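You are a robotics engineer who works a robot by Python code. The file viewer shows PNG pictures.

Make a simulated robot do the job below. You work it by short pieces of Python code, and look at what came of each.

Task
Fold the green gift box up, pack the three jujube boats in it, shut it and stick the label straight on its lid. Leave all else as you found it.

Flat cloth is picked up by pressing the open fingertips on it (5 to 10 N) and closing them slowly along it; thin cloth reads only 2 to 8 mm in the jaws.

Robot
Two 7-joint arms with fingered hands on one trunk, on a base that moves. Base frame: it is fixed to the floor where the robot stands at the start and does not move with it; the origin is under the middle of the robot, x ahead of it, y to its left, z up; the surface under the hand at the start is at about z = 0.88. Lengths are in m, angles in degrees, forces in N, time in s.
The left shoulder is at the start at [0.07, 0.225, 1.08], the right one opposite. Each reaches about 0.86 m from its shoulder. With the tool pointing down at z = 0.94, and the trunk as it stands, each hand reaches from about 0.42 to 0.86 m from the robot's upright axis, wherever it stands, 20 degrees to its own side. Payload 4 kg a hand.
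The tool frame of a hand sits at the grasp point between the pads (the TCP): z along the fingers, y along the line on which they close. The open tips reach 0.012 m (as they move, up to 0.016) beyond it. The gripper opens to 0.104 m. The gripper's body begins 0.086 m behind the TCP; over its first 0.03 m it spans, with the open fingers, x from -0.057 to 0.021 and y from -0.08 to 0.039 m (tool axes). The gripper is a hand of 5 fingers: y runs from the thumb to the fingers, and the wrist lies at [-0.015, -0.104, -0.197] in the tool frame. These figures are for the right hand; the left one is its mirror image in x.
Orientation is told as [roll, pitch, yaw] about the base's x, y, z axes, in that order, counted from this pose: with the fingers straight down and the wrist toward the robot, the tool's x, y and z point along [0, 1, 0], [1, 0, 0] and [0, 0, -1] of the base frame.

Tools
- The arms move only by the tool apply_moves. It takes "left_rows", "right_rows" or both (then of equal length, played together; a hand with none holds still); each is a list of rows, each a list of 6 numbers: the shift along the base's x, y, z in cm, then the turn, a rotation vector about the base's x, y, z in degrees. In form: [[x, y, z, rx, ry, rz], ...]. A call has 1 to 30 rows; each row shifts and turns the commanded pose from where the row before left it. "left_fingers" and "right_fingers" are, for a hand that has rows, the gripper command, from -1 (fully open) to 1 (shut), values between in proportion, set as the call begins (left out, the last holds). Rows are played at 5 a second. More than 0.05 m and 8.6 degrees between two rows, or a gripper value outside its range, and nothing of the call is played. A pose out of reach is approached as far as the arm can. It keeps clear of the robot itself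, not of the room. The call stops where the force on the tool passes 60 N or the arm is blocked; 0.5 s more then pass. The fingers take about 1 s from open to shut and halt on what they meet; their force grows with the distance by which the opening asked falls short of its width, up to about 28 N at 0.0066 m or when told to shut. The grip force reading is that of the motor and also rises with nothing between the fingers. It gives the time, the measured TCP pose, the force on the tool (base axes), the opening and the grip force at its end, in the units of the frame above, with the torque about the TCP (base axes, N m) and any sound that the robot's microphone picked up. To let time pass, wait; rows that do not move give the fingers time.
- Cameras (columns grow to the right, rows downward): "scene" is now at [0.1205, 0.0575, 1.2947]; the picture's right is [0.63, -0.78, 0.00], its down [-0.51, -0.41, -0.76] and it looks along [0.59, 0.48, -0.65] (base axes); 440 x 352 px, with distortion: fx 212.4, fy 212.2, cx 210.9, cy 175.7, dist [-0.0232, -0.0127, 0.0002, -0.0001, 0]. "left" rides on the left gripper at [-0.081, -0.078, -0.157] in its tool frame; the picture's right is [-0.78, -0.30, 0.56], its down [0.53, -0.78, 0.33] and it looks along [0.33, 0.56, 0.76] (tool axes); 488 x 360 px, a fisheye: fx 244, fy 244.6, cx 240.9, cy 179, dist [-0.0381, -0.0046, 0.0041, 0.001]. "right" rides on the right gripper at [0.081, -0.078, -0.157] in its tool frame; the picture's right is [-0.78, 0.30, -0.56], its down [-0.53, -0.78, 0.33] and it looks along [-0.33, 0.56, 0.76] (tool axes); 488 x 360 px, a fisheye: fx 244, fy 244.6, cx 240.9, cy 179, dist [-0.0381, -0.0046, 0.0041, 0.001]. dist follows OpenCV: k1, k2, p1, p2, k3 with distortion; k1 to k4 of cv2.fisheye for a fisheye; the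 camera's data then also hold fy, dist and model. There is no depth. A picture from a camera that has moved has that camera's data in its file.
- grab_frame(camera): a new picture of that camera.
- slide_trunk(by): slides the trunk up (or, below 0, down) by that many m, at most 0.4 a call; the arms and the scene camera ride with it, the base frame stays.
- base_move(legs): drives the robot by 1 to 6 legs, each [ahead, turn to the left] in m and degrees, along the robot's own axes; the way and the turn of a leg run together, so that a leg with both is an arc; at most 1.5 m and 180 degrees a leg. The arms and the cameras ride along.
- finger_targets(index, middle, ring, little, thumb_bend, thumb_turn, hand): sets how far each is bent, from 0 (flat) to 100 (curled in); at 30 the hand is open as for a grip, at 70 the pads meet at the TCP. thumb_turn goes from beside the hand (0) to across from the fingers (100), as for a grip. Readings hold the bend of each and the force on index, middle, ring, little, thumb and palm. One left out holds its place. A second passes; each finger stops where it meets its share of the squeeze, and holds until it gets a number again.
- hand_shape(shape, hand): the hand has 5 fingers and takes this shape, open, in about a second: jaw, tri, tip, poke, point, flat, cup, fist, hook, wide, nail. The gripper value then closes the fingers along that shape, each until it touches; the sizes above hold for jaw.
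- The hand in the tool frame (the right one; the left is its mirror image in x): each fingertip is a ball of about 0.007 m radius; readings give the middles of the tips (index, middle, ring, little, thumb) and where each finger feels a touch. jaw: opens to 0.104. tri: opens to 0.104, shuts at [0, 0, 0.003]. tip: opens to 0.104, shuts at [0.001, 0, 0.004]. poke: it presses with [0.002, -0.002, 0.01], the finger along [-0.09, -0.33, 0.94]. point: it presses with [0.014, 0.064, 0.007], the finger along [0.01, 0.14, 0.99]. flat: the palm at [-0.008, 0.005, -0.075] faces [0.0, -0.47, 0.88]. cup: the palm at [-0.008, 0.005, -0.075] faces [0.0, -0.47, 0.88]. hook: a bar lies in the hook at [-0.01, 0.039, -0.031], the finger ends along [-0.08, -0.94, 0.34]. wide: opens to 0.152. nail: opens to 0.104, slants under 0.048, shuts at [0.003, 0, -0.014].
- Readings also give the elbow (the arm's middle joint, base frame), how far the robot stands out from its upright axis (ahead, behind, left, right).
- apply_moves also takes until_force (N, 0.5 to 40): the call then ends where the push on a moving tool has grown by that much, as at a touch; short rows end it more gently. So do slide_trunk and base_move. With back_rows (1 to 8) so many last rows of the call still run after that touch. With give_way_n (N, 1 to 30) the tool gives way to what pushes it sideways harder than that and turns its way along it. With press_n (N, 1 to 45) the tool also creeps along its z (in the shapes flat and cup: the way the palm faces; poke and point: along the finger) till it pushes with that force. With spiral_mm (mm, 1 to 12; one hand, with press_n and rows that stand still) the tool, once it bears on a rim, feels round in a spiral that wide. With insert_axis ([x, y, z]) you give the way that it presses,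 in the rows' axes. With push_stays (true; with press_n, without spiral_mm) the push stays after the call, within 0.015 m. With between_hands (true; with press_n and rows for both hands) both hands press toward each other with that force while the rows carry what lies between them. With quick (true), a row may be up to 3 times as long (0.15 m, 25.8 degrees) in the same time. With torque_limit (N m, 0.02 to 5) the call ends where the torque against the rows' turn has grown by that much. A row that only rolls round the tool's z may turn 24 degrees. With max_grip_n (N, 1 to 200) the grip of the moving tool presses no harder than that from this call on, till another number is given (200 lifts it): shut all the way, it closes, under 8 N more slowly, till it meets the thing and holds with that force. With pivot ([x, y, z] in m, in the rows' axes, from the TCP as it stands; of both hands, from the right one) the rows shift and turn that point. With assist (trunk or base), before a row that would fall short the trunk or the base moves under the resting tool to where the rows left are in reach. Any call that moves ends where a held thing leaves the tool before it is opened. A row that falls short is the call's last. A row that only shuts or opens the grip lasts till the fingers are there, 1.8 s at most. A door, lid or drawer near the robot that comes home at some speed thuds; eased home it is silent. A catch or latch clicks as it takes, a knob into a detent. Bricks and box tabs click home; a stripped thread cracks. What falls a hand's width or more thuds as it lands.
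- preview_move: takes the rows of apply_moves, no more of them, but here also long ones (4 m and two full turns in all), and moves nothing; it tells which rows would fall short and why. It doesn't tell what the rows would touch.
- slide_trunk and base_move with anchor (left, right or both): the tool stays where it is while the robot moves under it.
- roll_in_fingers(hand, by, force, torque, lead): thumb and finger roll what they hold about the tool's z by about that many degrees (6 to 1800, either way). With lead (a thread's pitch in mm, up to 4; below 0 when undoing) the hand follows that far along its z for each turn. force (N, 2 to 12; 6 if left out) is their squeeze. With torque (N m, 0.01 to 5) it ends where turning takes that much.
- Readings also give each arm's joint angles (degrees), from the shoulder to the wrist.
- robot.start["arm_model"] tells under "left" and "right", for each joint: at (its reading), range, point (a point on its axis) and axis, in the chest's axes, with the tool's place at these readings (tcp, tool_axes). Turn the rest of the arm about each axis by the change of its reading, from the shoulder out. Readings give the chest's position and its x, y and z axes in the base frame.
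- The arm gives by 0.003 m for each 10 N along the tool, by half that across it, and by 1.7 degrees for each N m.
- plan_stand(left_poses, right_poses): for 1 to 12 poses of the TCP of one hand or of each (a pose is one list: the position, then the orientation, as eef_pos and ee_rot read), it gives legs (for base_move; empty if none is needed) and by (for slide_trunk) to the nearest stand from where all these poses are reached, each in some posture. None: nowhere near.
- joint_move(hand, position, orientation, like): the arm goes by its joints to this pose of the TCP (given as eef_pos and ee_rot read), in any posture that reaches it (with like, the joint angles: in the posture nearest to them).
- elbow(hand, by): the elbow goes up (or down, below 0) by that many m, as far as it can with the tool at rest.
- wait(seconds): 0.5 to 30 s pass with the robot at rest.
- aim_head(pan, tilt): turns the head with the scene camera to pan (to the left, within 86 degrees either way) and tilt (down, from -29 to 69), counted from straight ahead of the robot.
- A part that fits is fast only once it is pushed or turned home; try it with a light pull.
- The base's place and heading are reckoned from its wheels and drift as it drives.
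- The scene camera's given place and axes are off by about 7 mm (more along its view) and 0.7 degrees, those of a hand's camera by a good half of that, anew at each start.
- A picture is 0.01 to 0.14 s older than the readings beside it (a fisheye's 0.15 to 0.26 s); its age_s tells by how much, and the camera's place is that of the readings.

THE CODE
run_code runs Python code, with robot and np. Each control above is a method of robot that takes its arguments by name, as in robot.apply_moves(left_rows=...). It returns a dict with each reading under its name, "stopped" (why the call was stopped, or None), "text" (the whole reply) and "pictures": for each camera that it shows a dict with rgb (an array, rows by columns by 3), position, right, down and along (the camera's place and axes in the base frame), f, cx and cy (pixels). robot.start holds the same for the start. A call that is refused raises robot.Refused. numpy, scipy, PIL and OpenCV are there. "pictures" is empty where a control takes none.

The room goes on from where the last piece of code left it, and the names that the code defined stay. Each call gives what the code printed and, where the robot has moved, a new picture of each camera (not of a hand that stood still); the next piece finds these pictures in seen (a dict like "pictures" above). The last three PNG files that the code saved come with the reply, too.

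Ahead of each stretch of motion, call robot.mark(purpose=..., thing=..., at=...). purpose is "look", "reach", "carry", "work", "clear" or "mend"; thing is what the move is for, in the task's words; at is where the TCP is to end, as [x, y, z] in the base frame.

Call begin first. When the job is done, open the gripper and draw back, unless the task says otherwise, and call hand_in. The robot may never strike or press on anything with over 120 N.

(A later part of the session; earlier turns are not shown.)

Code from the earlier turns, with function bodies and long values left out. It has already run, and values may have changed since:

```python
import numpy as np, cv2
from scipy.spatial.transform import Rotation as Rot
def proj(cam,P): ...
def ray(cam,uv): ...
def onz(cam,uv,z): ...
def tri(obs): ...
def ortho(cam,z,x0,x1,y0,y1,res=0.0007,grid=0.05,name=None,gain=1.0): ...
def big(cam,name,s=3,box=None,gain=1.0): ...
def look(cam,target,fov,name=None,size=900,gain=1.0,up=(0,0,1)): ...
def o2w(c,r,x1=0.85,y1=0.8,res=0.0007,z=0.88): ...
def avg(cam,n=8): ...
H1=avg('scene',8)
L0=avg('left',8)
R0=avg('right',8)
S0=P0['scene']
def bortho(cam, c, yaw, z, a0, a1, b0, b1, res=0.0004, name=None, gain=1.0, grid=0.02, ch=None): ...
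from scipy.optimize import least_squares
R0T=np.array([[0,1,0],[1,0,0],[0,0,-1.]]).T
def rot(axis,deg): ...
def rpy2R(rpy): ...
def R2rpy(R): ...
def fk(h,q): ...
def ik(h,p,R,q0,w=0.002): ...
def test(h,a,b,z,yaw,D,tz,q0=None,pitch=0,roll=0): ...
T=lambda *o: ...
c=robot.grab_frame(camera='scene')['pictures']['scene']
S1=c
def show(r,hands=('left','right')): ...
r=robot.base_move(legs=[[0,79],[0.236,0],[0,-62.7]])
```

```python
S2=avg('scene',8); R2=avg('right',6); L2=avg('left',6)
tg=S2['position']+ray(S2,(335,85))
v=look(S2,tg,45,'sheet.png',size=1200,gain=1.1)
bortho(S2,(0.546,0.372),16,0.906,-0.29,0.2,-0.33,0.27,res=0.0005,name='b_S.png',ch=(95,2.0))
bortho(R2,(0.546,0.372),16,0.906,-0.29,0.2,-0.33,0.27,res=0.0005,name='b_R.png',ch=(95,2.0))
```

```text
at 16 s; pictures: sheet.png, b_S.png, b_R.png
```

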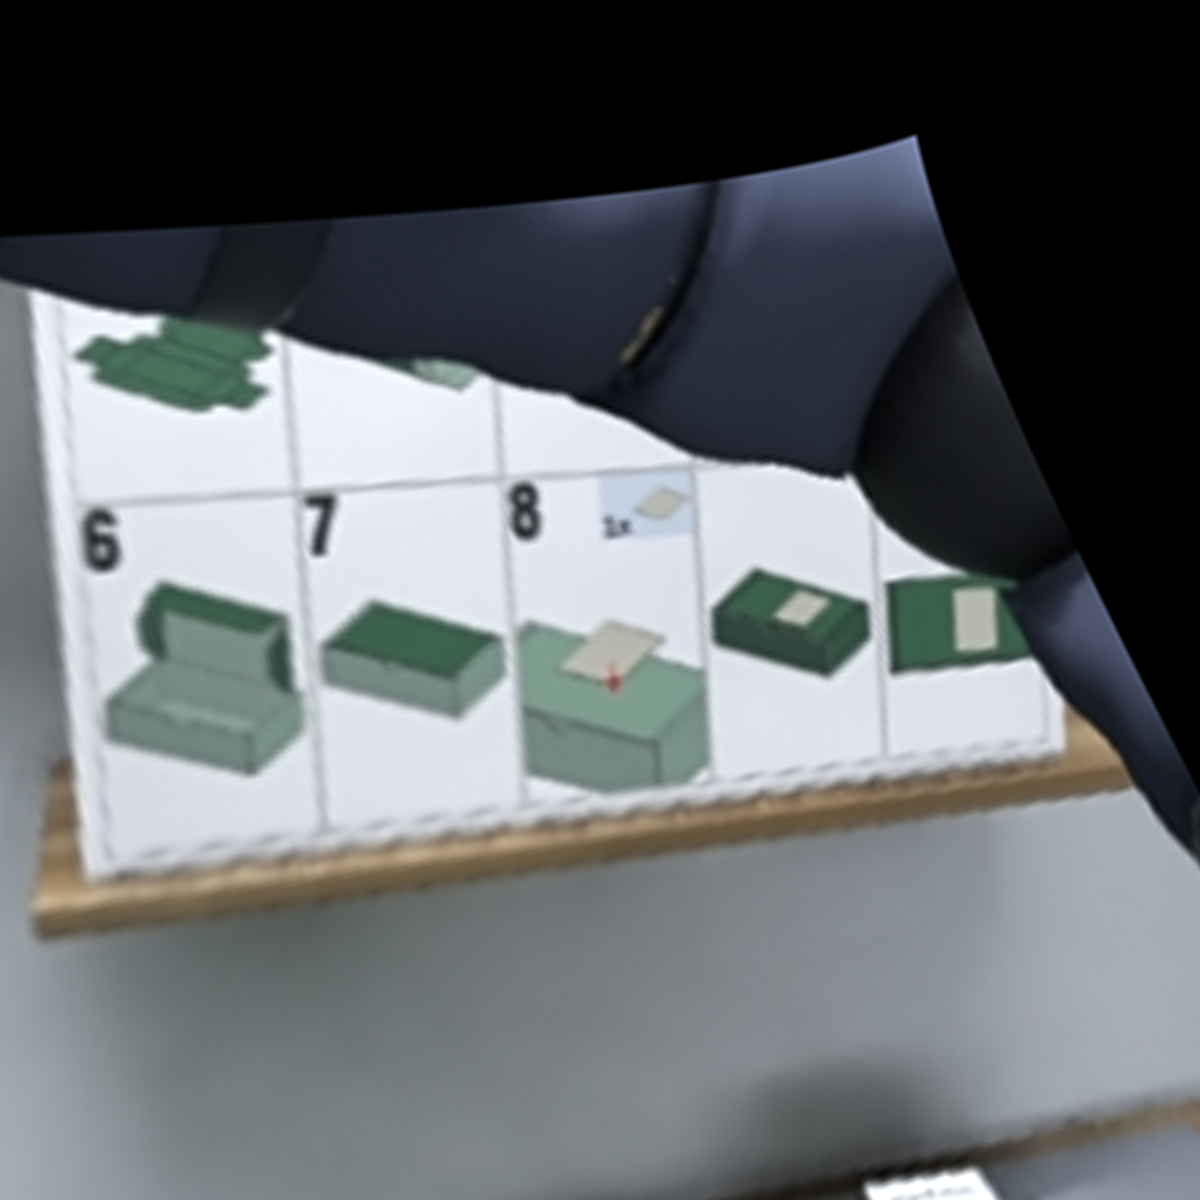

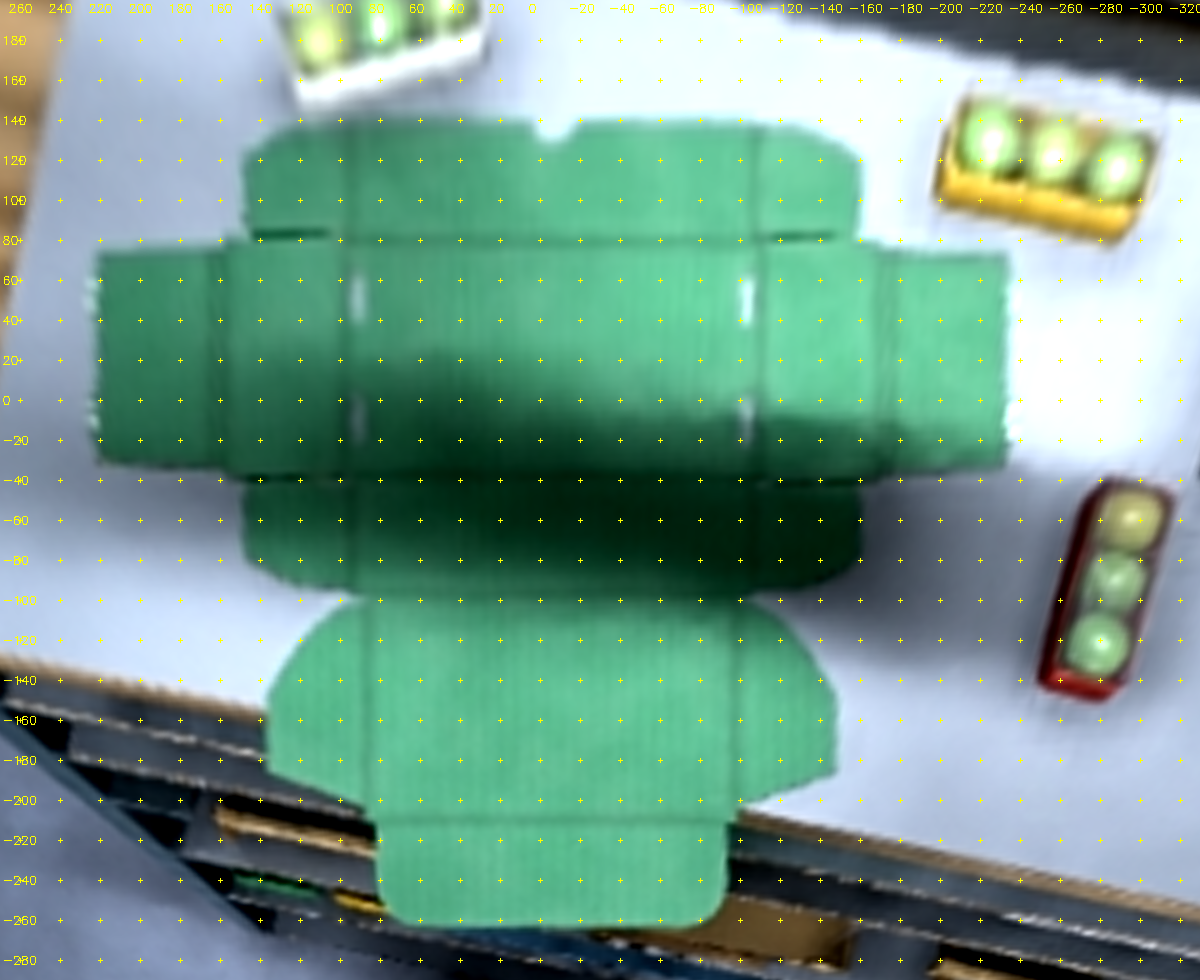

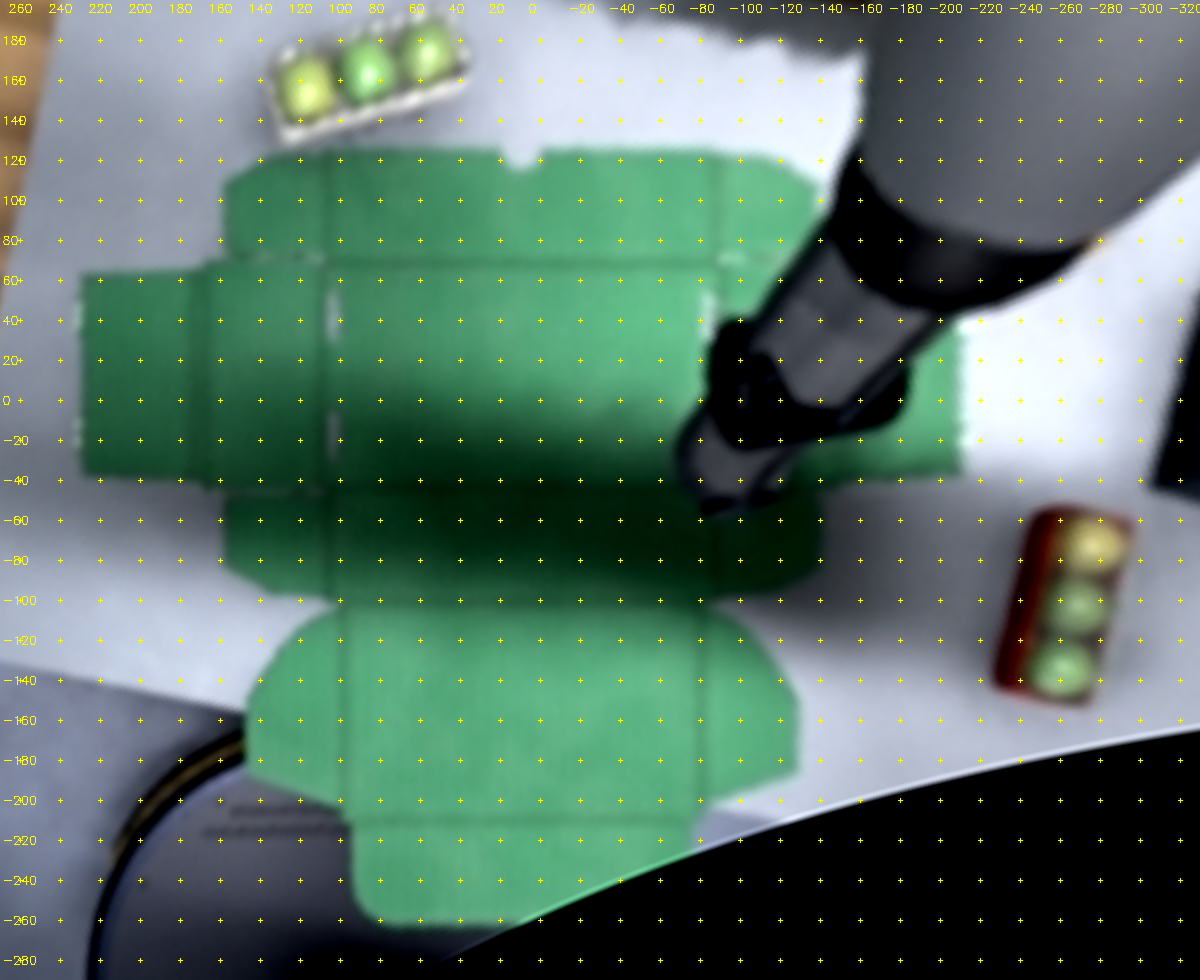

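```python
h3=r'''
class Fr:
    def __init__(s,x,y,yaw,z): s.o=np.array([x,y,z]); s.yaw=yaw; s.R=rot([0,0,1],yaw)
    def w(s,p): return s.o+np.asarray(p,float)@s.R.T
    def l(s,P): return (np.asarray(P,float)-s.o)@s.R
def chest(r): return np.array(r['chest position']),np.array(r['chest axes']).T
def wfk(h,q,r):
    c,Rc=chest(r); p,R,pts=fk(h,q); return c+Rc@p,Rc@R,c+pts@Rc.T
def wik(h,p,R,r,q0=None):
    c,Rc=chest(r); return ik(h,Rc.T@(p-c),Rc.T@R,r[h+'_joint angles'] if q0 is None else q0)
def ori(yaw=0,pitch=0,roll=0):
    # yaw in box frame; pitch>0 tips the fingers back toward the wrist side (wrist goes up/over); roll about hand's forward axis
    return B.R@rot([0,0,1],yaw)@rot([0,1,0],pitch)@rot([1,0,0],roll)@R0T
'''
open('helpers3.py','w').write(h3); exec(h3)
B=Fr(0.550,0.376,16.0,0.906)
last=r
HP=np.array([[0,0.07,0.01],[-0.05,0.065,-0.02],[0,-0.065,0.01],[0.1,-0.08,-0.16],[0,0.06,-0.085]])
q0=np.array(last['right_joint angles'])
for tgt,yaw in [((-0.08,-0.2,0.2),0),((-0.05,-0.15,0.15),20),((0.0,-0.12,0.12),0),((-0.1,-0.25,0.25),0)]:
    q1,ep,er,mg=wik('right',B.w(tgt),ori(yaw),last,[50,35,-66,90,60,-65,20]); print(tgt,q1.round(0),round(ep,4),round(mg))
    for s in np.linspace(0,1,9):
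        p,R,pts=wfk('right',q0+(q1-q0)*s,last); H=p+HP@R.T
        d=B.w(tgt)-np.array(last['right_eef_pos']); d/=np.linalg.norm(d)
        print('   ',p.round(2),'maxx',H[:,0].max().round(2),'off',np.linalg.norm(np.cross(p-last['right_eef_pos'],d)).round(2))
```

```text
(-0.08, -0.2, 0.2) [ 92.  66. -87. 139.  59. -83.  76.] 0.0 5
    [0.5  0.46 1.31] maxx 0.58 off 0.0
    [0.43 0.5  1.3 ] maxx 0.52 off 0.07
    [0.38 0.51 1.34] maxx 0.5 off 0.12
    [0.39 0.51 1.41] maxx 0.55 off 0.12
    [0.46 0.48 1.44] maxx 0.55 off 0.1
    [0.55 0.43 1.41] maxx 0.6 off 0.11
    [0.6  0.36 1.32] maxx 0.62 off 0.11
    [0.6  0.27 1.2 ] maxx 0.66 off 0.08
    [0.53 0.16 1.11] maxx 0.6 off 0.0
(-0.05, -0.15, 0.15) [ 75.  59. -78. 130.  53. -71.  56.] 0.0 14
    [0.5  0.46 1.31] maxx 0.58 off 0.0
    [0.43 0.5  1.29] maxx 0.53 off 0.08
    [0.38 0.52 1.33] maxx 0.5 off 0.12
    [0.39 0.52 1.39] maxx 0.56 off 0.1
    [0.46 0.5  1.42] maxx 0.58 off 0.05
    [0.55 0.46 1.38] maxx 0.61 off 0.07
    [0.61 0.4  1.28] maxx 0.64 off 0.11
    [0.61 0.32 1.16] maxx 0.66 off 0.08
    [0.54 0.22 1.06] maxx 0.63 off 0.0
(0.0, -0.12, 0.12) [ 80.  45. -89. 120.  45. -80.  80.] 0.0 24
    [0.5  0.46 1.31] maxx 0.58 off 0.0
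    [0.43 0.51 1.29] maxx 0.53 off 0.08
    [0.39 0.55 1.32] maxx 0.51 off 0.12
    [0.4  0.56 1.37] maxx 0.56 off 0.09
    [0.47 0.55 1.39] maxx 0.57 off 0.03
    [0.56 0.51 1.35] maxx 0.62 off 0.08
    [0.63 0.45 1.25] maxx 0.65 off 0.11
    [0.63 0.37 1.13] maxx 0.7 off 0.09
    [0.58 0.26 1.03] maxx 0.66 off 0.0
(-0.1, -0.25, 0.25) [ 96.  78. -79. 140.  71. -84.  64.] 0.0 4
    [0.5  0.46 1.31] maxx 0.58 off 0.0
    [0.43 0.49 1.31] maxx 0.53 off 0.07
    [0.38 0.5  1.37] maxx 0.5 off 0.12
    [0.4  0.48 1.46] maxx 0.56 off 0.16
    [0.48 0.44 1.5 ] maxx 0.57 off 0.18
    [0.57 0.37 1.47] maxx 0.62 off 0.19
    [0.63 0.29 1.38] maxx 0.64 off 0.17
    [0.61 0.2  1.26] maxx 0.67 off 0.11
    [0.52 0.11 1.16] maxx 0.6 off 0.0
at 16 s; pictures: none, as the robot has not moved
```

```python
big(R2,'z1.png',3,gain=1.4); big(S2,'z2.png',3,gain=1.2); big(L2,'z3.png',3,gain=1.4)
```

```text
at 16 s; pictures: z1.png, z2.png, z3.png
```

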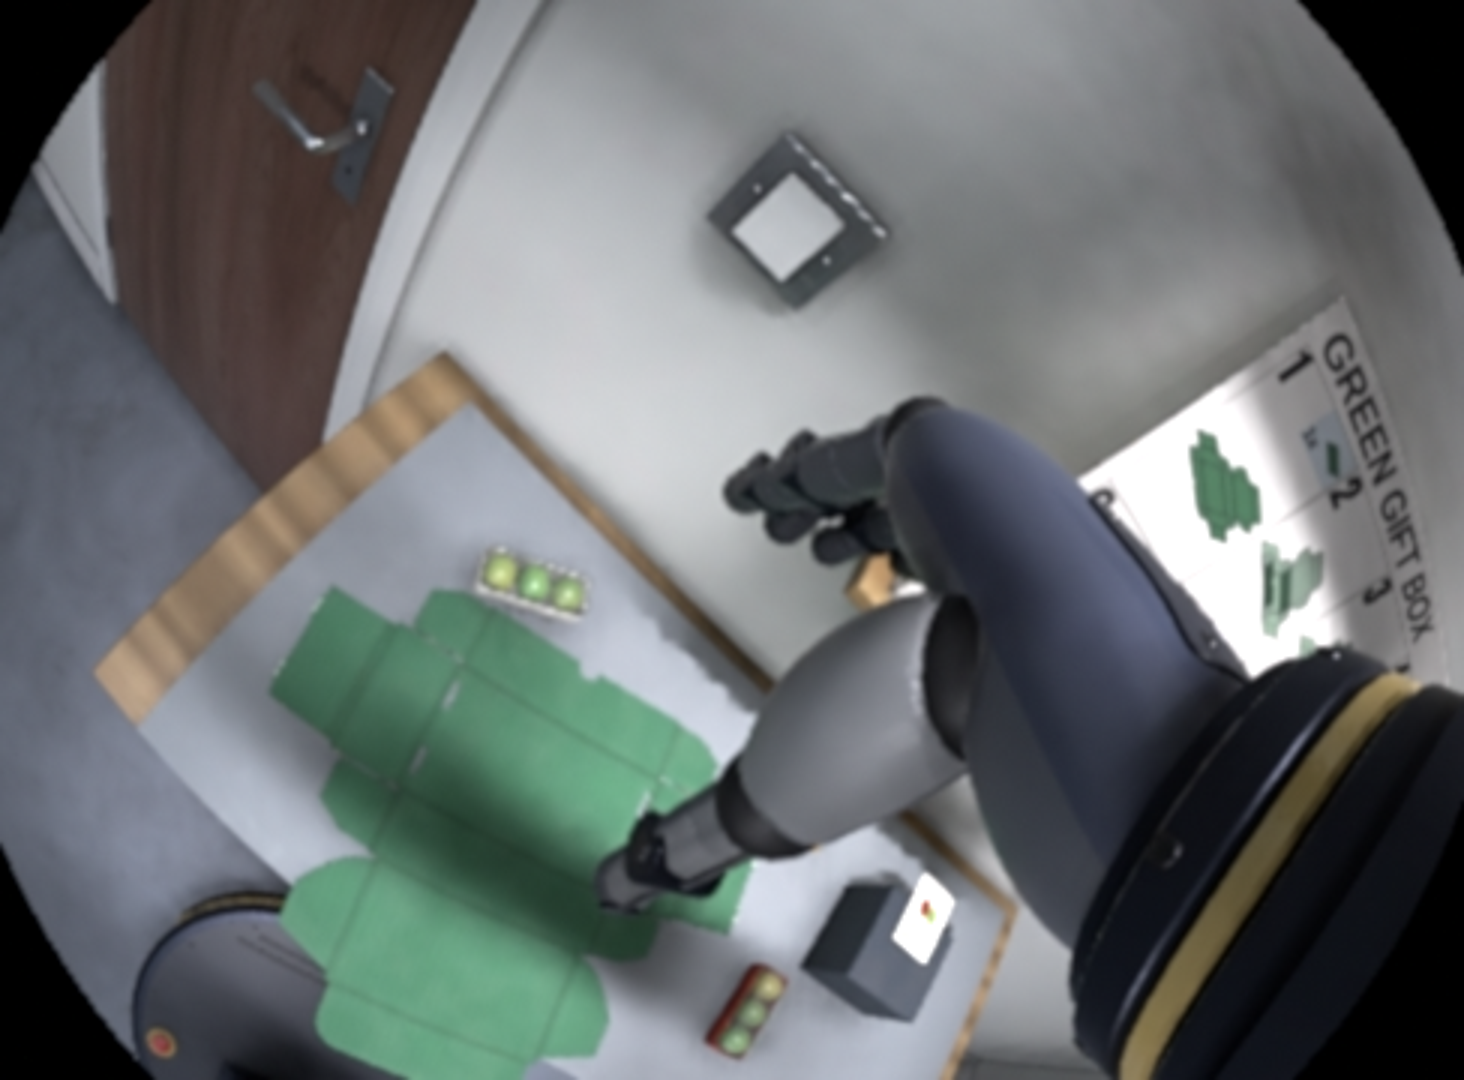

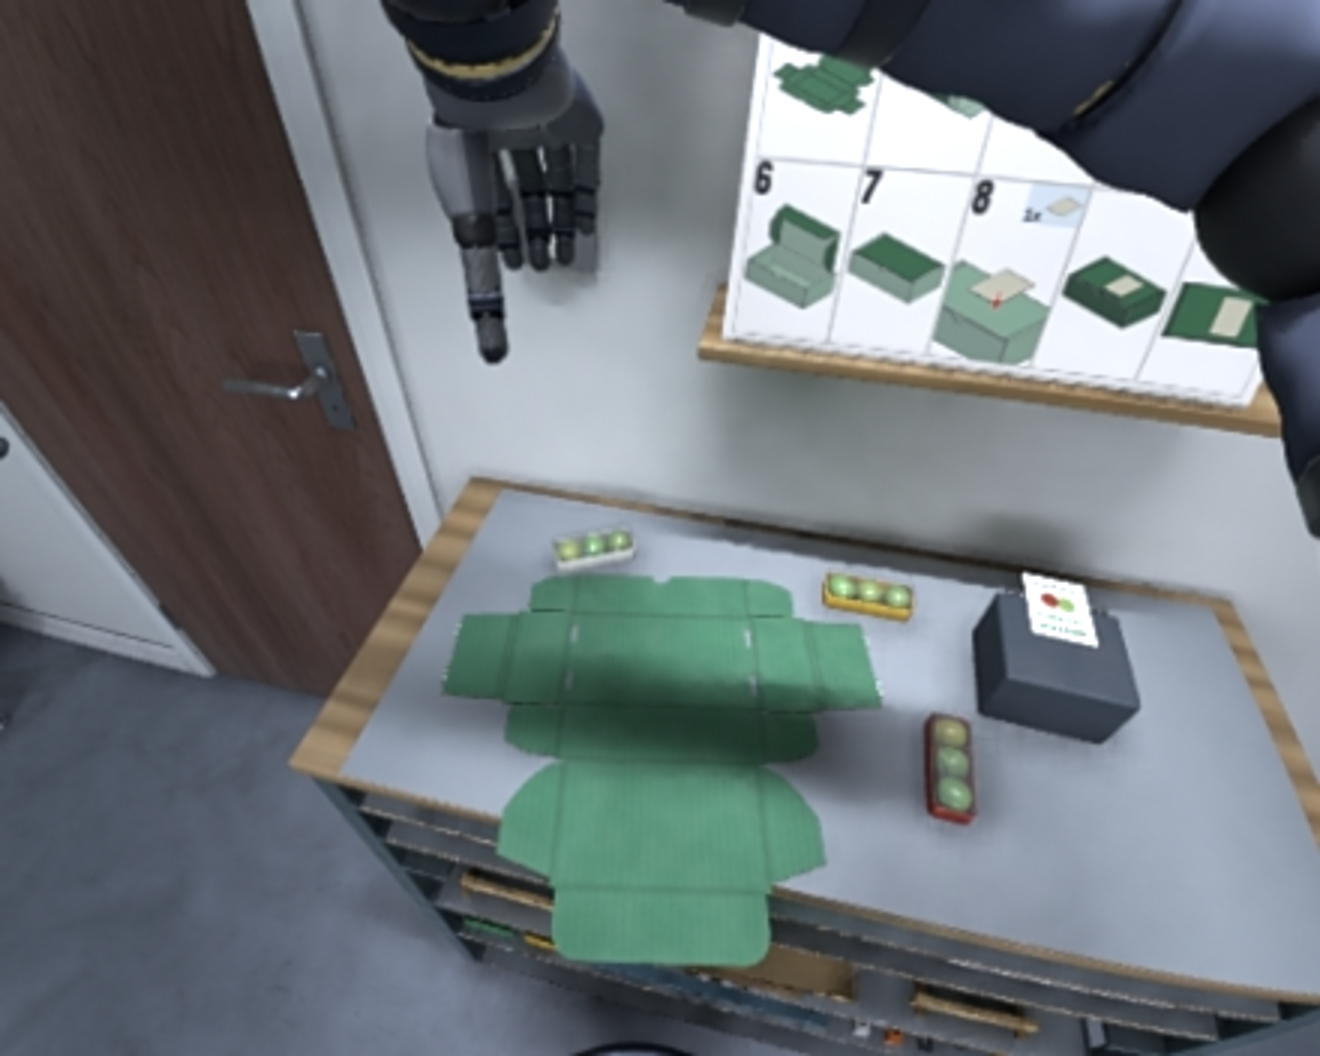

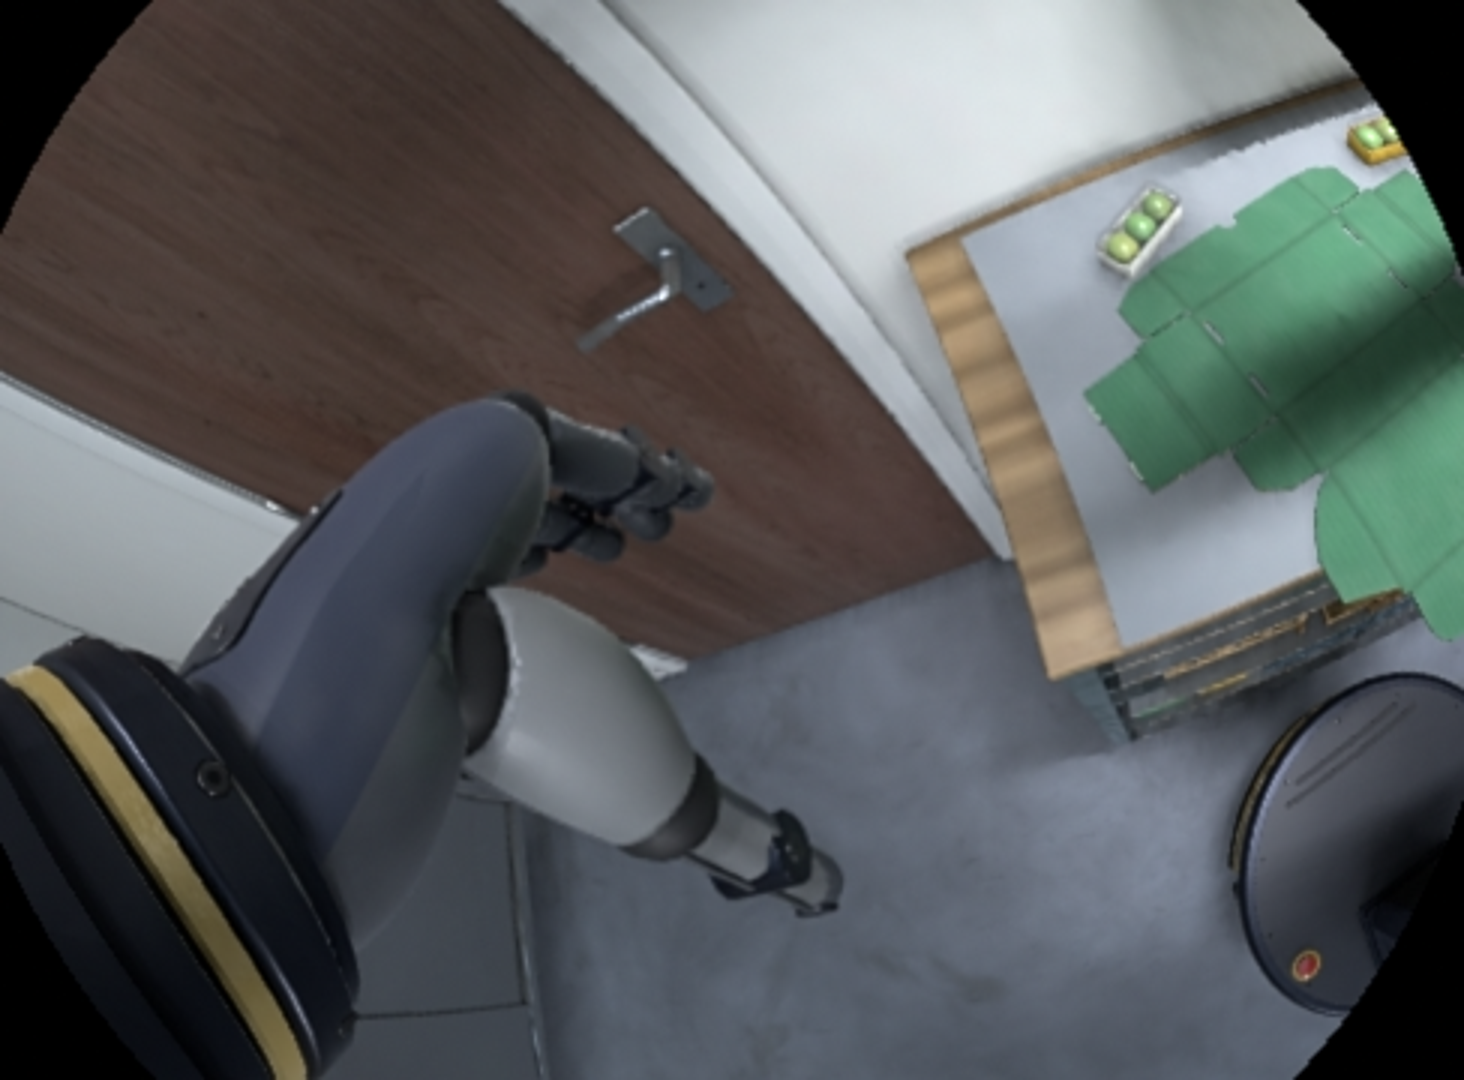

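```python
h4=r'''
CAL={k:np.zeros(6) for k in ('scene','left','right')}
def corr(cam,d):
    M=np.stack([cam['right'],cam['down'],cam['along']],1); U,_,Vt=np.linalg.svd(M); M=U@Vt
    c=dict(cam); c['position']=cam['position']+M@d[:3]; M2=M@Rot.from_rotvec(d[3:]).as_matrix()
    c['right'],c['down'],c['along']=M2.T; return c
def cal(cam,k): return corr(cam,CAL[k])
def samp(cam,P):
    uv=proj(cam,P.reshape(-1,3)).reshape(P.shape[:-1]+(2,)).astype(np.float32)
    return cv2.remap(np.asarray(cam['rgb'],np.float32),uv[...,0],uv[...,1],cv2.INTER_CUBIC),uv
'''
open('helpers4.py','w').write(h4); exec(h4)
views={'S0':(S0,'scene',0),'S1':(S1,'scene',0),'R0':(R0,'right',0),'L0':(L0,'left',0),'S2':(S2,'scene',1),'R2':(R2,'right',1),'L2':(L2,'left',1)}
F1=Fr(0.546,0.372,16,0.909);F2=Fr(0.546,0.372,16,0.906)
man={'S0':dict(RF=(913,265),RN=(917,421),LF=(428,268),LN=(430,421),N=(665,75),FR=(905,912)),
'R0':dict(RF=(902,291),RN=(903,436),LF=(437,292),N=(668,110),FR=(893,908)),
'L0':dict(RF=(906,299),RN=(907,448),LN=(443,449),N=(672,119),FR=(899,918),FL=(458,926)),
'S2':dict(RF=(748,301),RN=(748,420),LF=(358,299),LN=(358,418),N=(554,143),FR=(735,820),FL=(367,817)),
'R2':dict(LF=(333,317),LN=(333,434),N=(521,170),FL=(344,820),FR=(703,820))}
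MP=dict(RF=(30,-92.5),RN=(-30,-92.5),LF=(30,92.5),LN=(-30,92.5),N=(103,0),FR=(-218.5,-88),FL=(-218.5,88))
obsP=[]
for v,d in man.items():
    for k,(c_,r_) in d.items():
        P=F1.w([0.15-r_*0.0004,0.27-c_*0.0004,0]) if v[1]=='0' else F2.w([0.2-r_*0.0005,0.27-c_*0.0005,0])
        obsP.append((v,k,proj(views[v][0],P)[0]))
for k,uv in dict(LF=(1213,330),LN=(1260,385),RF=(1352,232),RN=(1401,281),N=(1232,224)).items(): obsP.append(('L2',k,np.array(uv)/3-1/3))
for k,uv in dict(LF=(1171,757),LN=(1126,777)).items(): obsP.append(('S1',k,np.array(uv)/3-1/3))
sg={'scene':np.r_[.004,.004,.006,[np.radians(.45)]*3],'left':np.r_[.0025,.0025,.0035,[np.radians(.27)]*3],'right':np.r_[.0025,.0025,.0035,[np.radians(.27)]*3]}
def unpack(x):
    cals={k:x[6*i:6*i+6]*sg[k] for i,k in enumerate(('scene','left','right'))}
    fr=[Fr(x[18],x[19],x[20],x[21]),Fr(x[22],x[23],x[24],x[21])]
    return cals,fr
def res(x):
    cals,fr=unpack(x); out=[x[:18]]
    for v,k,uv in obsP:
        c,kk,e=views[v]; out.append((proj(corr(c,cals[kk]),fr[e].w(np.r_[MP[k],0]*0.001*x[25]))[0]-uv)/0.6)
    return np.concatenate(out)
s=least_squares(res,np.r_[np.zeros(18),0.546,0.372,16,0.907,0.55,0.376,16,1.0],x_scale='jac')
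print(s.x[:18].round(1),s.x[18:].round(4),np.sqrt(np.mean(s.fun[18:]**2))*0.6)
print(np.sqrt(np.diag(np.linalg.inv(s.jac.T@s.jac)))[18:].round(4))
X1=s.x.copy(); CAL,frs=unpack(X1)
print(tri([(cal(S2,'scene'),np.array((699,345))/3),(cal(R2,'right'),np.array((849,589))/3)]))
print(tri([(cal(S0,'scene'),np.array((750,103))/3),(cal(L0,'left'),np.array((376,14))/3)]))
for uv in [(699,345),(1000,388),(1270,420)]: print(onz(cal(S2,'scene'),np.array(uv)/3,1.21).round(3))
```

```text
[ 0.   1.6  1.5 -0.8 -0.6 -0.1 -0.7  1.   0.4 -0.1  0.3 -0.6  1.8  0.8
 -0.3  0.3  1.3 -0.4] [ 0.555   0.3779 16.6097  0.8957  0.5624  0.3738 15.9886  1.0411] 0.34104523163431255
[0.0025 0.0022 0.1937 0.0031 0.0021 0.0018 0.2259 0.0056]
(array([0.67790837, 0.38200789, 1.20160181]), [0.003257032951206534, 0.0032570329512060293])
(array([0.68408216, 0.38997401, 1.20202241]), [0.001389104108734285, 0.0013891041087332994])
[0.668 0.378 1.21 ]
[0.676 0.138 1.21 ]
[ 0.699 -0.063  1.21 ]
at 16 s; pictures: none, as the robot has not moved
```

```python
h5=r'''
from scipy.spatial.transform import Slerp
def pose(h,r=None):
    r=r or last; return np.array(r[h+'_eef_pos'],float),rpy2R(r[h+'_ee_rot'])
def plen(start,wps,v,w):
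    P=[start]+list(wps); L=[0]
    for (p0,Ra),(p1,Rb) in zip(P[:-1],P[1:]):
        L.append(L[-1]+max(np.linalg.norm(np.array(p1)-p0)/v,np.degrees(Rot.from_matrix(Rb@Ra.T).magnitude())/w,1e-6))
    return P,np.array(L)
def mkrows(start,wps,v=0.035,w=7.0,n=None,ease=True,rnd=0.0):
    P,L=plen(start,wps,v,w)
    if n is None: n=int(np.ceil(L[-1]+(1.5 if ease else 0)-1e-6))
    n=max(n,1)
    if ease and n>=3:
        inc=np.ones(n); inc[0]=inc[-1]=0.45
        if n>=6: inc[1]=inc[-2]=0.85
    else: inc=np.ones(n)
    s=np.r_[0,np.cumsum(inc)]/inc.sum()*L[-1]; s=np.clip(s,0,L[-1])
    pp=np.array([p for p,_ in P],float)
    f=lambda t:np.stack([np.interp(t,L,pp[:,i]) for i in range(3)],-1)
    X=f(s)
    if rnd>0:
        hw=np.minimum(rnd,np.minimum(s,L[-1]-s)); X=np.mean([f(s+k*hw) for k in np.linspace(-1,1,7)],0)
    RR=Slerp(L,Rot.from_matrix([R for _,R in P]))(s)
    return [[float(x) for x in np.r_[(X[i+1]-X[i])*100,np.degrees((RR[i+1]*RR[i].inv()).as_rotvec())].round(4)] for i in range(n)]
def nrows(start,wps,v,w,ease): return int(np.ceil(plen(start,wps,v,w)[1][-1]+(1.5 if ease else 0)-1e-6))
def plan(left=None,right=None,v=0.035,w=7.0,ease=True,rnd=0.0,n=None,hold=0,start=None):
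    d={h:x for h,x in (('left',left),('right',right)) if x is not None}
    st={h:(start[h] if start and h in start else pose(h)) for h in d}
    n=n or max(nrows(st[h],x,v,w,ease) for h,x in d.items())
    return {h+'_rows':mkrows(st[h],x,v,w,n,ease,rnd)+[[0.]*6]*hold for h,x in d.items()}
def bshow(r=None,hands=('left','right')):
    r=r or last
    print('t',r.get('t'),'stopped',r.get('stopped'))
    for h in hands:
        p,R=pose(h,r)
        print(h[0].upper(),'box',(B.l(p)*1000).round(1),'rpy',R2rpy(B.R.T@R).round(1),'F',(B.R.T@r[h+'_ft_force']).round(1),'gap',r[h+'_finger_gap'],r[h+'_shape'],'bend',r[h+'_bend'],'ff',r[h+'_finger forces'])
    ex=[l for l in r['text'].split('\n') if l.strip() and not any(l.startswith(p) for p in ('t:','trunk travel','robot x','stands out','chest','head pan')) and not any(l.startswith(h+'_'+k) for h in ('left','right') for k in ('eef_pos','ee_rot','ft_force','torque','finger_gap','gripper_force','shape','bend','finger forces','fingertips','joint angles','elbow'))]
    if ex: print('  |',' | '.join(ex))
def tips(h,r=None):
    r=r or last; p,R=pose(h,r); return (B.l(p+np.array(r[h+'_fingertips'])@R.T)*1000).round(1)
LOG=[]
def do(name,quiet=False,hands=('left','right'),**kw):
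    global last
    r=getattr(robot,name)(**kw); last=r; LOG.append((name,kw,{k:v for k,v in r.items() if k!='pictures'}))
    if not quiet or r.get('stopped'): bshow(r,hands)
    return r
def go(left=None,right=None,v=0.035,w=7.0,ease=True,rnd=0.0,n=None,hold=0,start=None,quiet=False,**kw):
    rows=plan(left,right,v,w,ease,rnd,n,hold,start)
    return do('apply_moves',quiet=quiet,**rows,**kw)
def pv(left=None,right=None,**k):
    r=robot.preview_move(**plan(left,right,**k)); print(r['text']); return r
def W(a,b,z,yaw=0,pitch=0,roll=0): return (B.w(np.array([a,b,z])/1000),ori(yaw,pitch,roll))
def mark(purpose,thing,p): robot.mark(purpose=purpose,thing=thing,at=[round(float(x),4) for x in (p[0] if isinstance(p,tuple) else p)])
'''
open('helpers5.py','w').write(h5); exec(h5)
B=Fr(0.560,0.374,16.0,0.900)
for tgt,yaw in [((-0.08,-0.13,0.12),10),((-0.1,-0.13,0.10),15)]:
    q1,ep,er,mg=wik('right',B.w(tgt),ori(yaw),last,[50,35,-66,90,60,-65,20]); print(tgt,q1.round(0),round(ep,4),round(mg))
    for s in np.linspace(0.5,1,9):
        p,R,pts=wfk('right',q0+(q1-q0)*s,last); H=p+HP@R.T; i=H[:,0].argmax()
        print('   ',p.round(2),'max',H[i].round(3))
pv(left=[W(-20,110,120,-90)])
```

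```text
(-0.08, -0.13, 0.12) [ 73.  55. -85. 134.  41. -79.  74.] 0.0 10
    [0.45 0.52 1.38] max [0.553 0.369 1.284]
    [0.49 0.5  1.36] max [0.543 0.475 1.388]
    [0.53 0.48 1.34] max [0.584 0.446 1.335]
    [0.56 0.45 1.29] max [0.607 0.412 1.27 ]
    [0.58 0.42 1.24] max [0.609 0.372 1.202]
    [0.59 0.38 1.18] max [0.619 0.407 1.253]
    [0.58 0.33 1.12] max [0.638 0.351 1.178]
    [0.56 0.28 1.06] max [0.631 0.285 1.104]
    [0.52 0.23 1.02] max [0.599 0.211 1.04 ]
(-0.1, -0.13, 0.1) [ 64.  57. -80. 136.  37. -76.  69.] 0.0 8
    [0.45 0.51 1.37] max [0.555 0.365 1.271]
    [0.49 0.49 1.35] max [0.54  0.467 1.375]
    [0.52 0.47 1.32] max [0.58  0.438 1.322]
    [0.56 0.45 1.28] max [0.602 0.404 1.255]
    [0.58 0.41 1.22] max [0.603 0.365 1.185]
    [0.58 0.37 1.16] max [0.606 0.401 1.234]
    [0.57 0.33 1.1 ] max [0.622 0.348 1.16 ]
    [0.54 0.28 1.04] max [0.614 0.284 1.085]
    [0.5  0.22 1.  ] max [0.581 0.212 1.02 ]
every row is in reach
left fingertips at the last pose, as now bent (base frame): [[0.521, 0.415, 1.018], [0.538, 0.419, 1.017], [0.554, 0.422, 1.021], [0.568, 0.429, 1.04], [0.494, 0.529, 1.019]]
at 16 s; pictures: scene
```

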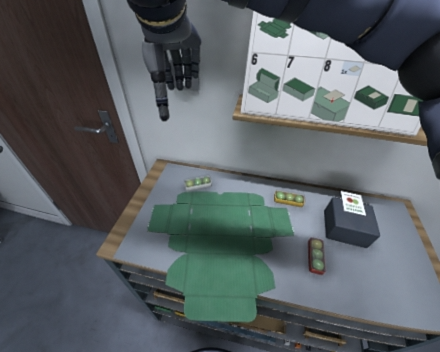

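```python
tR=W(-80,-130,120,10)
q1=wik('right',*tR,last,[50,35,-66,90,60,-65,20])[0]
mark("reach","green gift box",tR)
try:
    do('joint_move',hand='right',position=[float(x) for x in tR[0]],orientation=[float(x) for x in R2rpy(tR[1])],like=[float(x) for x in q1])
    print(last['right_joint angles'])
    tL=W(-20,60,70,-90)
    mark("reach","green gift box",tL)
    go(left=[tL],left_fingers=0.8)
    print(last['left_joint angles'],last['left_fingertips'])
except robot.Refused as e: print('refused',e)
```

```text
t 20.9 stopped None
L box [-169.5  407.8  355. ] rpy [0.  0.1 1.8] F [ 0.6  0.3 -0.3] gap 0.1034 jaw bend [30.0, 30.0, 30.0, 30.0, 30.0, 97.0] ff [0.1, 0.0, 0.0, 0.0, 0.0, 0.0]
R box [ -80.6 -129.5  118.9] rpy [ 0.  -0.2  9.9] F [ 0.4 -0.2 -0.8] gap 0.1035 jaw bend [30.0, 30.0, 30.0, 30.0, 30.0, 97.0] ff [0.0, 0.1, 0.0, 0.0, 0.0, 0.1]
[69.5, 54.4, -81.3, 134.4, 40.6, -80.3, 72.9]
t 25.0 stopped None
L box [-21.3  60.8  70.7] rpy [  0.2   0.  -90.5] F [-0.1  0.  -0.8] gap 0.0108 jaw bend [67.0, 66.0, 66.0, 65.0, 66.0, 100.0] ff [0.0, 0.1, 0.0, 0.0, 0.0, 0.1]
R box [ -79.2 -129.4  120.7] rpy [-0.   0.2  9.9] F [0.1 0.4 0.2] gap 0.1035 jaw bend [30.0, 30.0, 30.0, 30.0, 30.0, 97.0] ff [0.0, 0.1, 0.0, 0.1, 0.0, 0.1]
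  | left joints allow a turn about the tool's z of: [140.0, -120.0]
[49.0, 24.2, -48.6, 90.1, 77.2, -80.7, -44.3] [[-0.0062, 0.0122, 0.0045], [0.0111, 0.0119, 0.0037], [0.0277, 0.0126, -0.0003], [0.0428, 0.0146, -0.0124], [0.0005, -0.0124, 0.0026]]
at 25 s; pictures: scene, right, left
```

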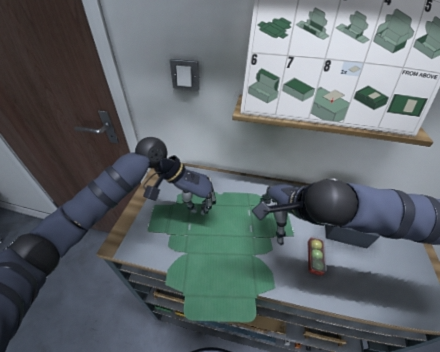

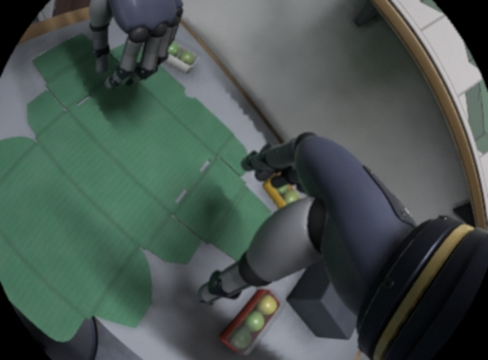

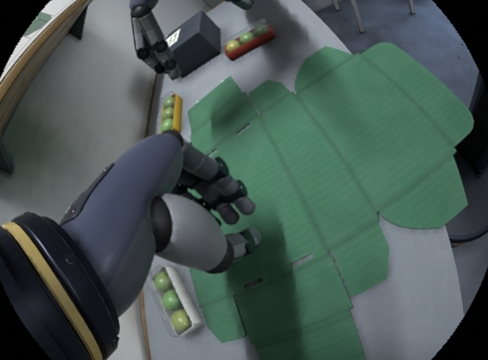

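```python
S3=avg('scene',6); R3=avg('right',6); L3=avg('left',6)
views.update({'S3':(S3,'scene',1),'R3':(R3,'right',1),'L3':(L3,'left',1)})
DN=['A','Hf','Hb','Ll','Lf','Bs','Be','Bl','Hs','Ws','Hi','Ee','Ew','Sb']
D0=dict(A=55.5,Hf=57,Hb=56,Ll=107,Lf=51,Bs=98.5,Be=95.5,Bl=88,Hs=57,Ws=7,Hi=54,Ee=146,Ew=137,Sb=92.5)
d0=np.array([D0[k] for k in DN])*1.04
def lines(dv):
    d=dict(zip(DN,dv)); A=d['A']; o=[]
    # (kind, axis fixed (0:a,1:b), value, from, to, outward sign)
    o+=[('c',0,A,-85,85,1),('c',0,-A,-85,85,1),('c',0,-A-d['Hb'],-80,80,1),('c',0,-A-d['Hb']-d['Ll'],-75,75,1)]
    o+=[('e',0,A+d['Hf'],20,90,1),('e',0,A+d['Hf'],-90,-20,1),('e',0,-A-d['Hb']-d['Ll']-d['Lf'],-55,55,-1)]
    for s in (1,-1):
        o+=[('c',1,s*d['Bs'],-13,13,s),('c',1,s*d['Be'],68,108,s),('c',1,s*d['Be'],-108,-68,s),('c',1,s*d['Bl'],-215,-130,s)]
        o+=[('e',1,s*d['Ee'],68,92,s),('e',1,s*d['Ee'],-92,-68,s),('e',1,s*d['Ew'],-195,-172,s),('e',1,s*(d['Bs']+d['Hs']+d['Ws']+d['Hi']),-12,12,s)]
        o+=[('s',1,s*d['Sb'],23,39,s),('s',1,s*d['Sb'],-39,-23,s)]
    return o
def detect(cam,fr,dv,rng=5):
    out=[]
    for li,(kind,ax,val,t0,t1,sgn) in enumerate(lines(dv)):
        n=max(1,int(round((t1-t0)/28))); ed=np.linspace(t0,t1,n+1)
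        for u0,u1 in zip(ed[:-1],ed[1:]):
            off=np.arange(-rng-4,rng+4.01,0.2); tt=np.linspace(u0,u1,30)
            O,Tt=np.meshgrid(off,tt); P=np.zeros(O.shape+(3,)); P[...,ax]=val+sgn*O; P[...,1-ax]=Tt
            im,uv=samp(cam,fr.w(P/1000))
            h,w=cam['rgb'].shape[:2]
            if uv[...,0].min()<3 or uv[...,0].max()>w-4 or uv[...,1].min()<3 or uv[...,1].max()>h-4: continue
            g=(im[...,1]-im[...,0])/(im[...,1]+im[...,0]+1)>0.13; g&=im[...,1]>35
            pr=im.mean(0); from scipy.ndimage import gaussian_filter1d as gf
            ok=np.abs(off)<=rng
            if kind=='c':
                if g.mean()<0.97: continue
                y=np.log(pr[:,1]); y=gf(y,3,mode='nearest')-gf(y,14,mode='nearest'); i=np.argmin(np.where(ok,y,9))
                if y[i]>-0.012: continue
            elif kind=='s':
                if g[:,:5].mean()<0.9: continue
                y=gf(pr[:,0]/pr[:,1],4,mode='nearest'); i=np.argmax(np.where(ok,y,0))
                if y[i]-y[0]<0.1 or pr[i,1]<50: continue
            else:
                if g[:,:10].mean()<0.95 or g[:,-10:].mean()>0.05 or im[:,-10:,1].min()<55: continue
                y=gf(pr[:,0],3,order=1,mode='nearest'); i=np.argmax(np.where(ok,y,-9))
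            if abs(off[i])>=rng-0.1: continue
            p=np.zeros(3); p[ax]=val+sgn*off[i]; p[1-ax]=(u0+u1)/2
            out.append((li,proj(cam,fr.w(p/1000))[0]))
    return out
VN=list(views)
def unpack2(x):
    cals,fr=unpack(x); return cals,fr,x[25:25+len(DN)],x[25+len(DN):].reshape(-1,6)*np.r_[[0.0005]*3,[np.radians(0.1)]*3]
def res2(x):
    cals,fr,dv,vn=unpack2(x); out=[x[:18],x[25+len(DN):],(dv-d0)/5]; Ls=lines(dv)
    for j,v in enumerate(VN):
        c,kk,e=views[v]; c=corr(c,cals[kk]+vn[j])
        if not DET[v]: continue
        dd=RAYS[v]@np.stack([c['right'],c['down'],c['along']]); t=(fr[e].o[2]-c['position'][2])/dd[:,2]
        P=fr[e].l(c['position']+dd*t[:,None])*1000
        out.append(np.array([(P[i,Ls[li][1]]-Ls[li][2])/(t[i]*1000/c['f'])/(0.25 if Ls[li][0]=='c' else 0.6) for i,(li,_) in enumerate(DET[v])]))
    return np.concatenate(out)
x=np.r_[X1[:25],d0,np.zeros(6*len(VN))]
for it in range(3):
    cals,fr,dv,vn=unpack2(x); DET={};RAYS={}
    for j,v in enumerate(VN):
        c,kk,e=views[v]; DET[v]=detect(corr(c,cals[kk]+vn[j]),fr[e],dv,5 if it==0 else 3)
        ci=dict(c,right=np.eye(3)[0],down=np.eye(3)[1],along=np.eye(3)[2]); RAYS[v]=np.array([ray(ci,uv) for _,uv in DET[v]])
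    s=least_squares(res2,x,x_scale='jac',loss='soft_l1',f_scale=1.5,max_nfev=40); x=s.x
    print({v:len(DET[v]) for v in VN},'rms',np.sqrt(np.mean(s.fun**2)).round(2)); print(x[:18].round(1),x[18:25].round(4))
print(dict(zip(DN,x[25:25+len(DN)].round(1)))); print(np.sqrt(np.diag(np.linalg.inv(s.jac.T@s.jac)))[18:25].round(4))
X2=x.copy(); CAL,frs,dv,vn=unpack2(X2); print((vn*[1000,1000,1000,57,57,57]).round(2))
for n,k in (('L3','left'),('R3','right')): bortho(cal(views[n][0],k),frs[1].o,frs[1].yaw,frs[1].o[2],-0.29,0.2,-0.3,0.27,name=f'b_{n}.png',ch=(90,2.0))
```

```text
{'S0': 43, 'S1': 27, 'R0': 31, 'L0': 49, 'S2': 51, 'R2': 43, 'L2': 36, 'S3': 42, 'R3': 38, 'L3': 40} rms 0.55
[-0.7  0.8  1.7 -1.8  0.2 -0.3 -0.8  0.6  0.4 -0.2  1.4 -0.4  2.1  0.9
 -0.  -0.5  1.4 -0.2] [ 0.5564  0.3772 16.4093  0.8942  0.5617  0.3714 15.8267]
{'S0': 42, 'S1': 27, 'R0': 31, 'L0': 49, 'S2': 51, 'R2': 43, 'L2': 36, 'S3': 42, 'R3': 38, 'L3': 40} rms 0.54
[-0.7  0.8  1.7 -1.8  0.2 -0.3 -0.8  0.6  0.4 -0.2  1.5 -0.5  2.1  0.9
 -0.  -0.5  1.4 -0.2] [ 0.5563  0.3771 16.4208  0.8941  0.5616  0.3713 15.8312]
{'S0': 42, 'S1': 27, 'R0': 31, 'L0': 49, 'S2': 51, 'R2': 43, 'L2': 36, 'S3': 42, 'R3': 38, 'L3': 40} rms 0.55
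[-0.7  0.8  1.7 -1.8  0.2 -0.3 -0.8  0.6  0.4 -0.2  1.4 -0.5  2.2  0.9
 -0.  -0.5  1.3 -0.2] [ 0.5562  0.377  16.4191  0.8943  0.5616  0.3714 15.8372]
{'A': np.float64(57.7), 'Hf': np.float64(59.3), 'Hb': np.float64(58.8), 'Ll': np.float64(112.0), 'Lf': np.float64(51.5), 'Bs': np.float64(103.3), 'Be': np.float64(100.1), 'Bl': np.float64(92.0), 'Hs': np.float64(59.4), 'Ws': np.float64(7.4), 'Hi': np.float64(56.3), 'Ee': np.float64(153.8), 'Ew': np.float64(142.9), 'Sb': np.float64(96.9)}
[0.0011 0.0011 0.1508 0.0023 0.0009 0.001  0.1463]
[[ 0.09  0.03  0.02 -0.02  0.05  0.  ]
 [-0.2  -0.03  0.05  0.04 -0.07 -0.  ]
 [ 0.21  0.    0.01  0.03  0.02 -0.01]
 [-0.01  0.11  0.31 -0.02 -0.06  0.05]
 [ 0.02  0.04  0.01 -0.02  0.01  0.  ]
 [-0.    0.1  -0.2  -0.06 -0.02 -0.03]
 [ 0.22 -0.04  0.19 -0.   -0.    0.08]
 [ 0.05  0.   -0.03 -0.02  0.01 -0.01]
 [-0.07 -0.03  0.2   0.01  0.03  0.03]
 [-0.3  -0.02 -0.55  0.01  0.12 -0.33]]
at 25 s; pictures: b_L3.png, b_R3.png
```

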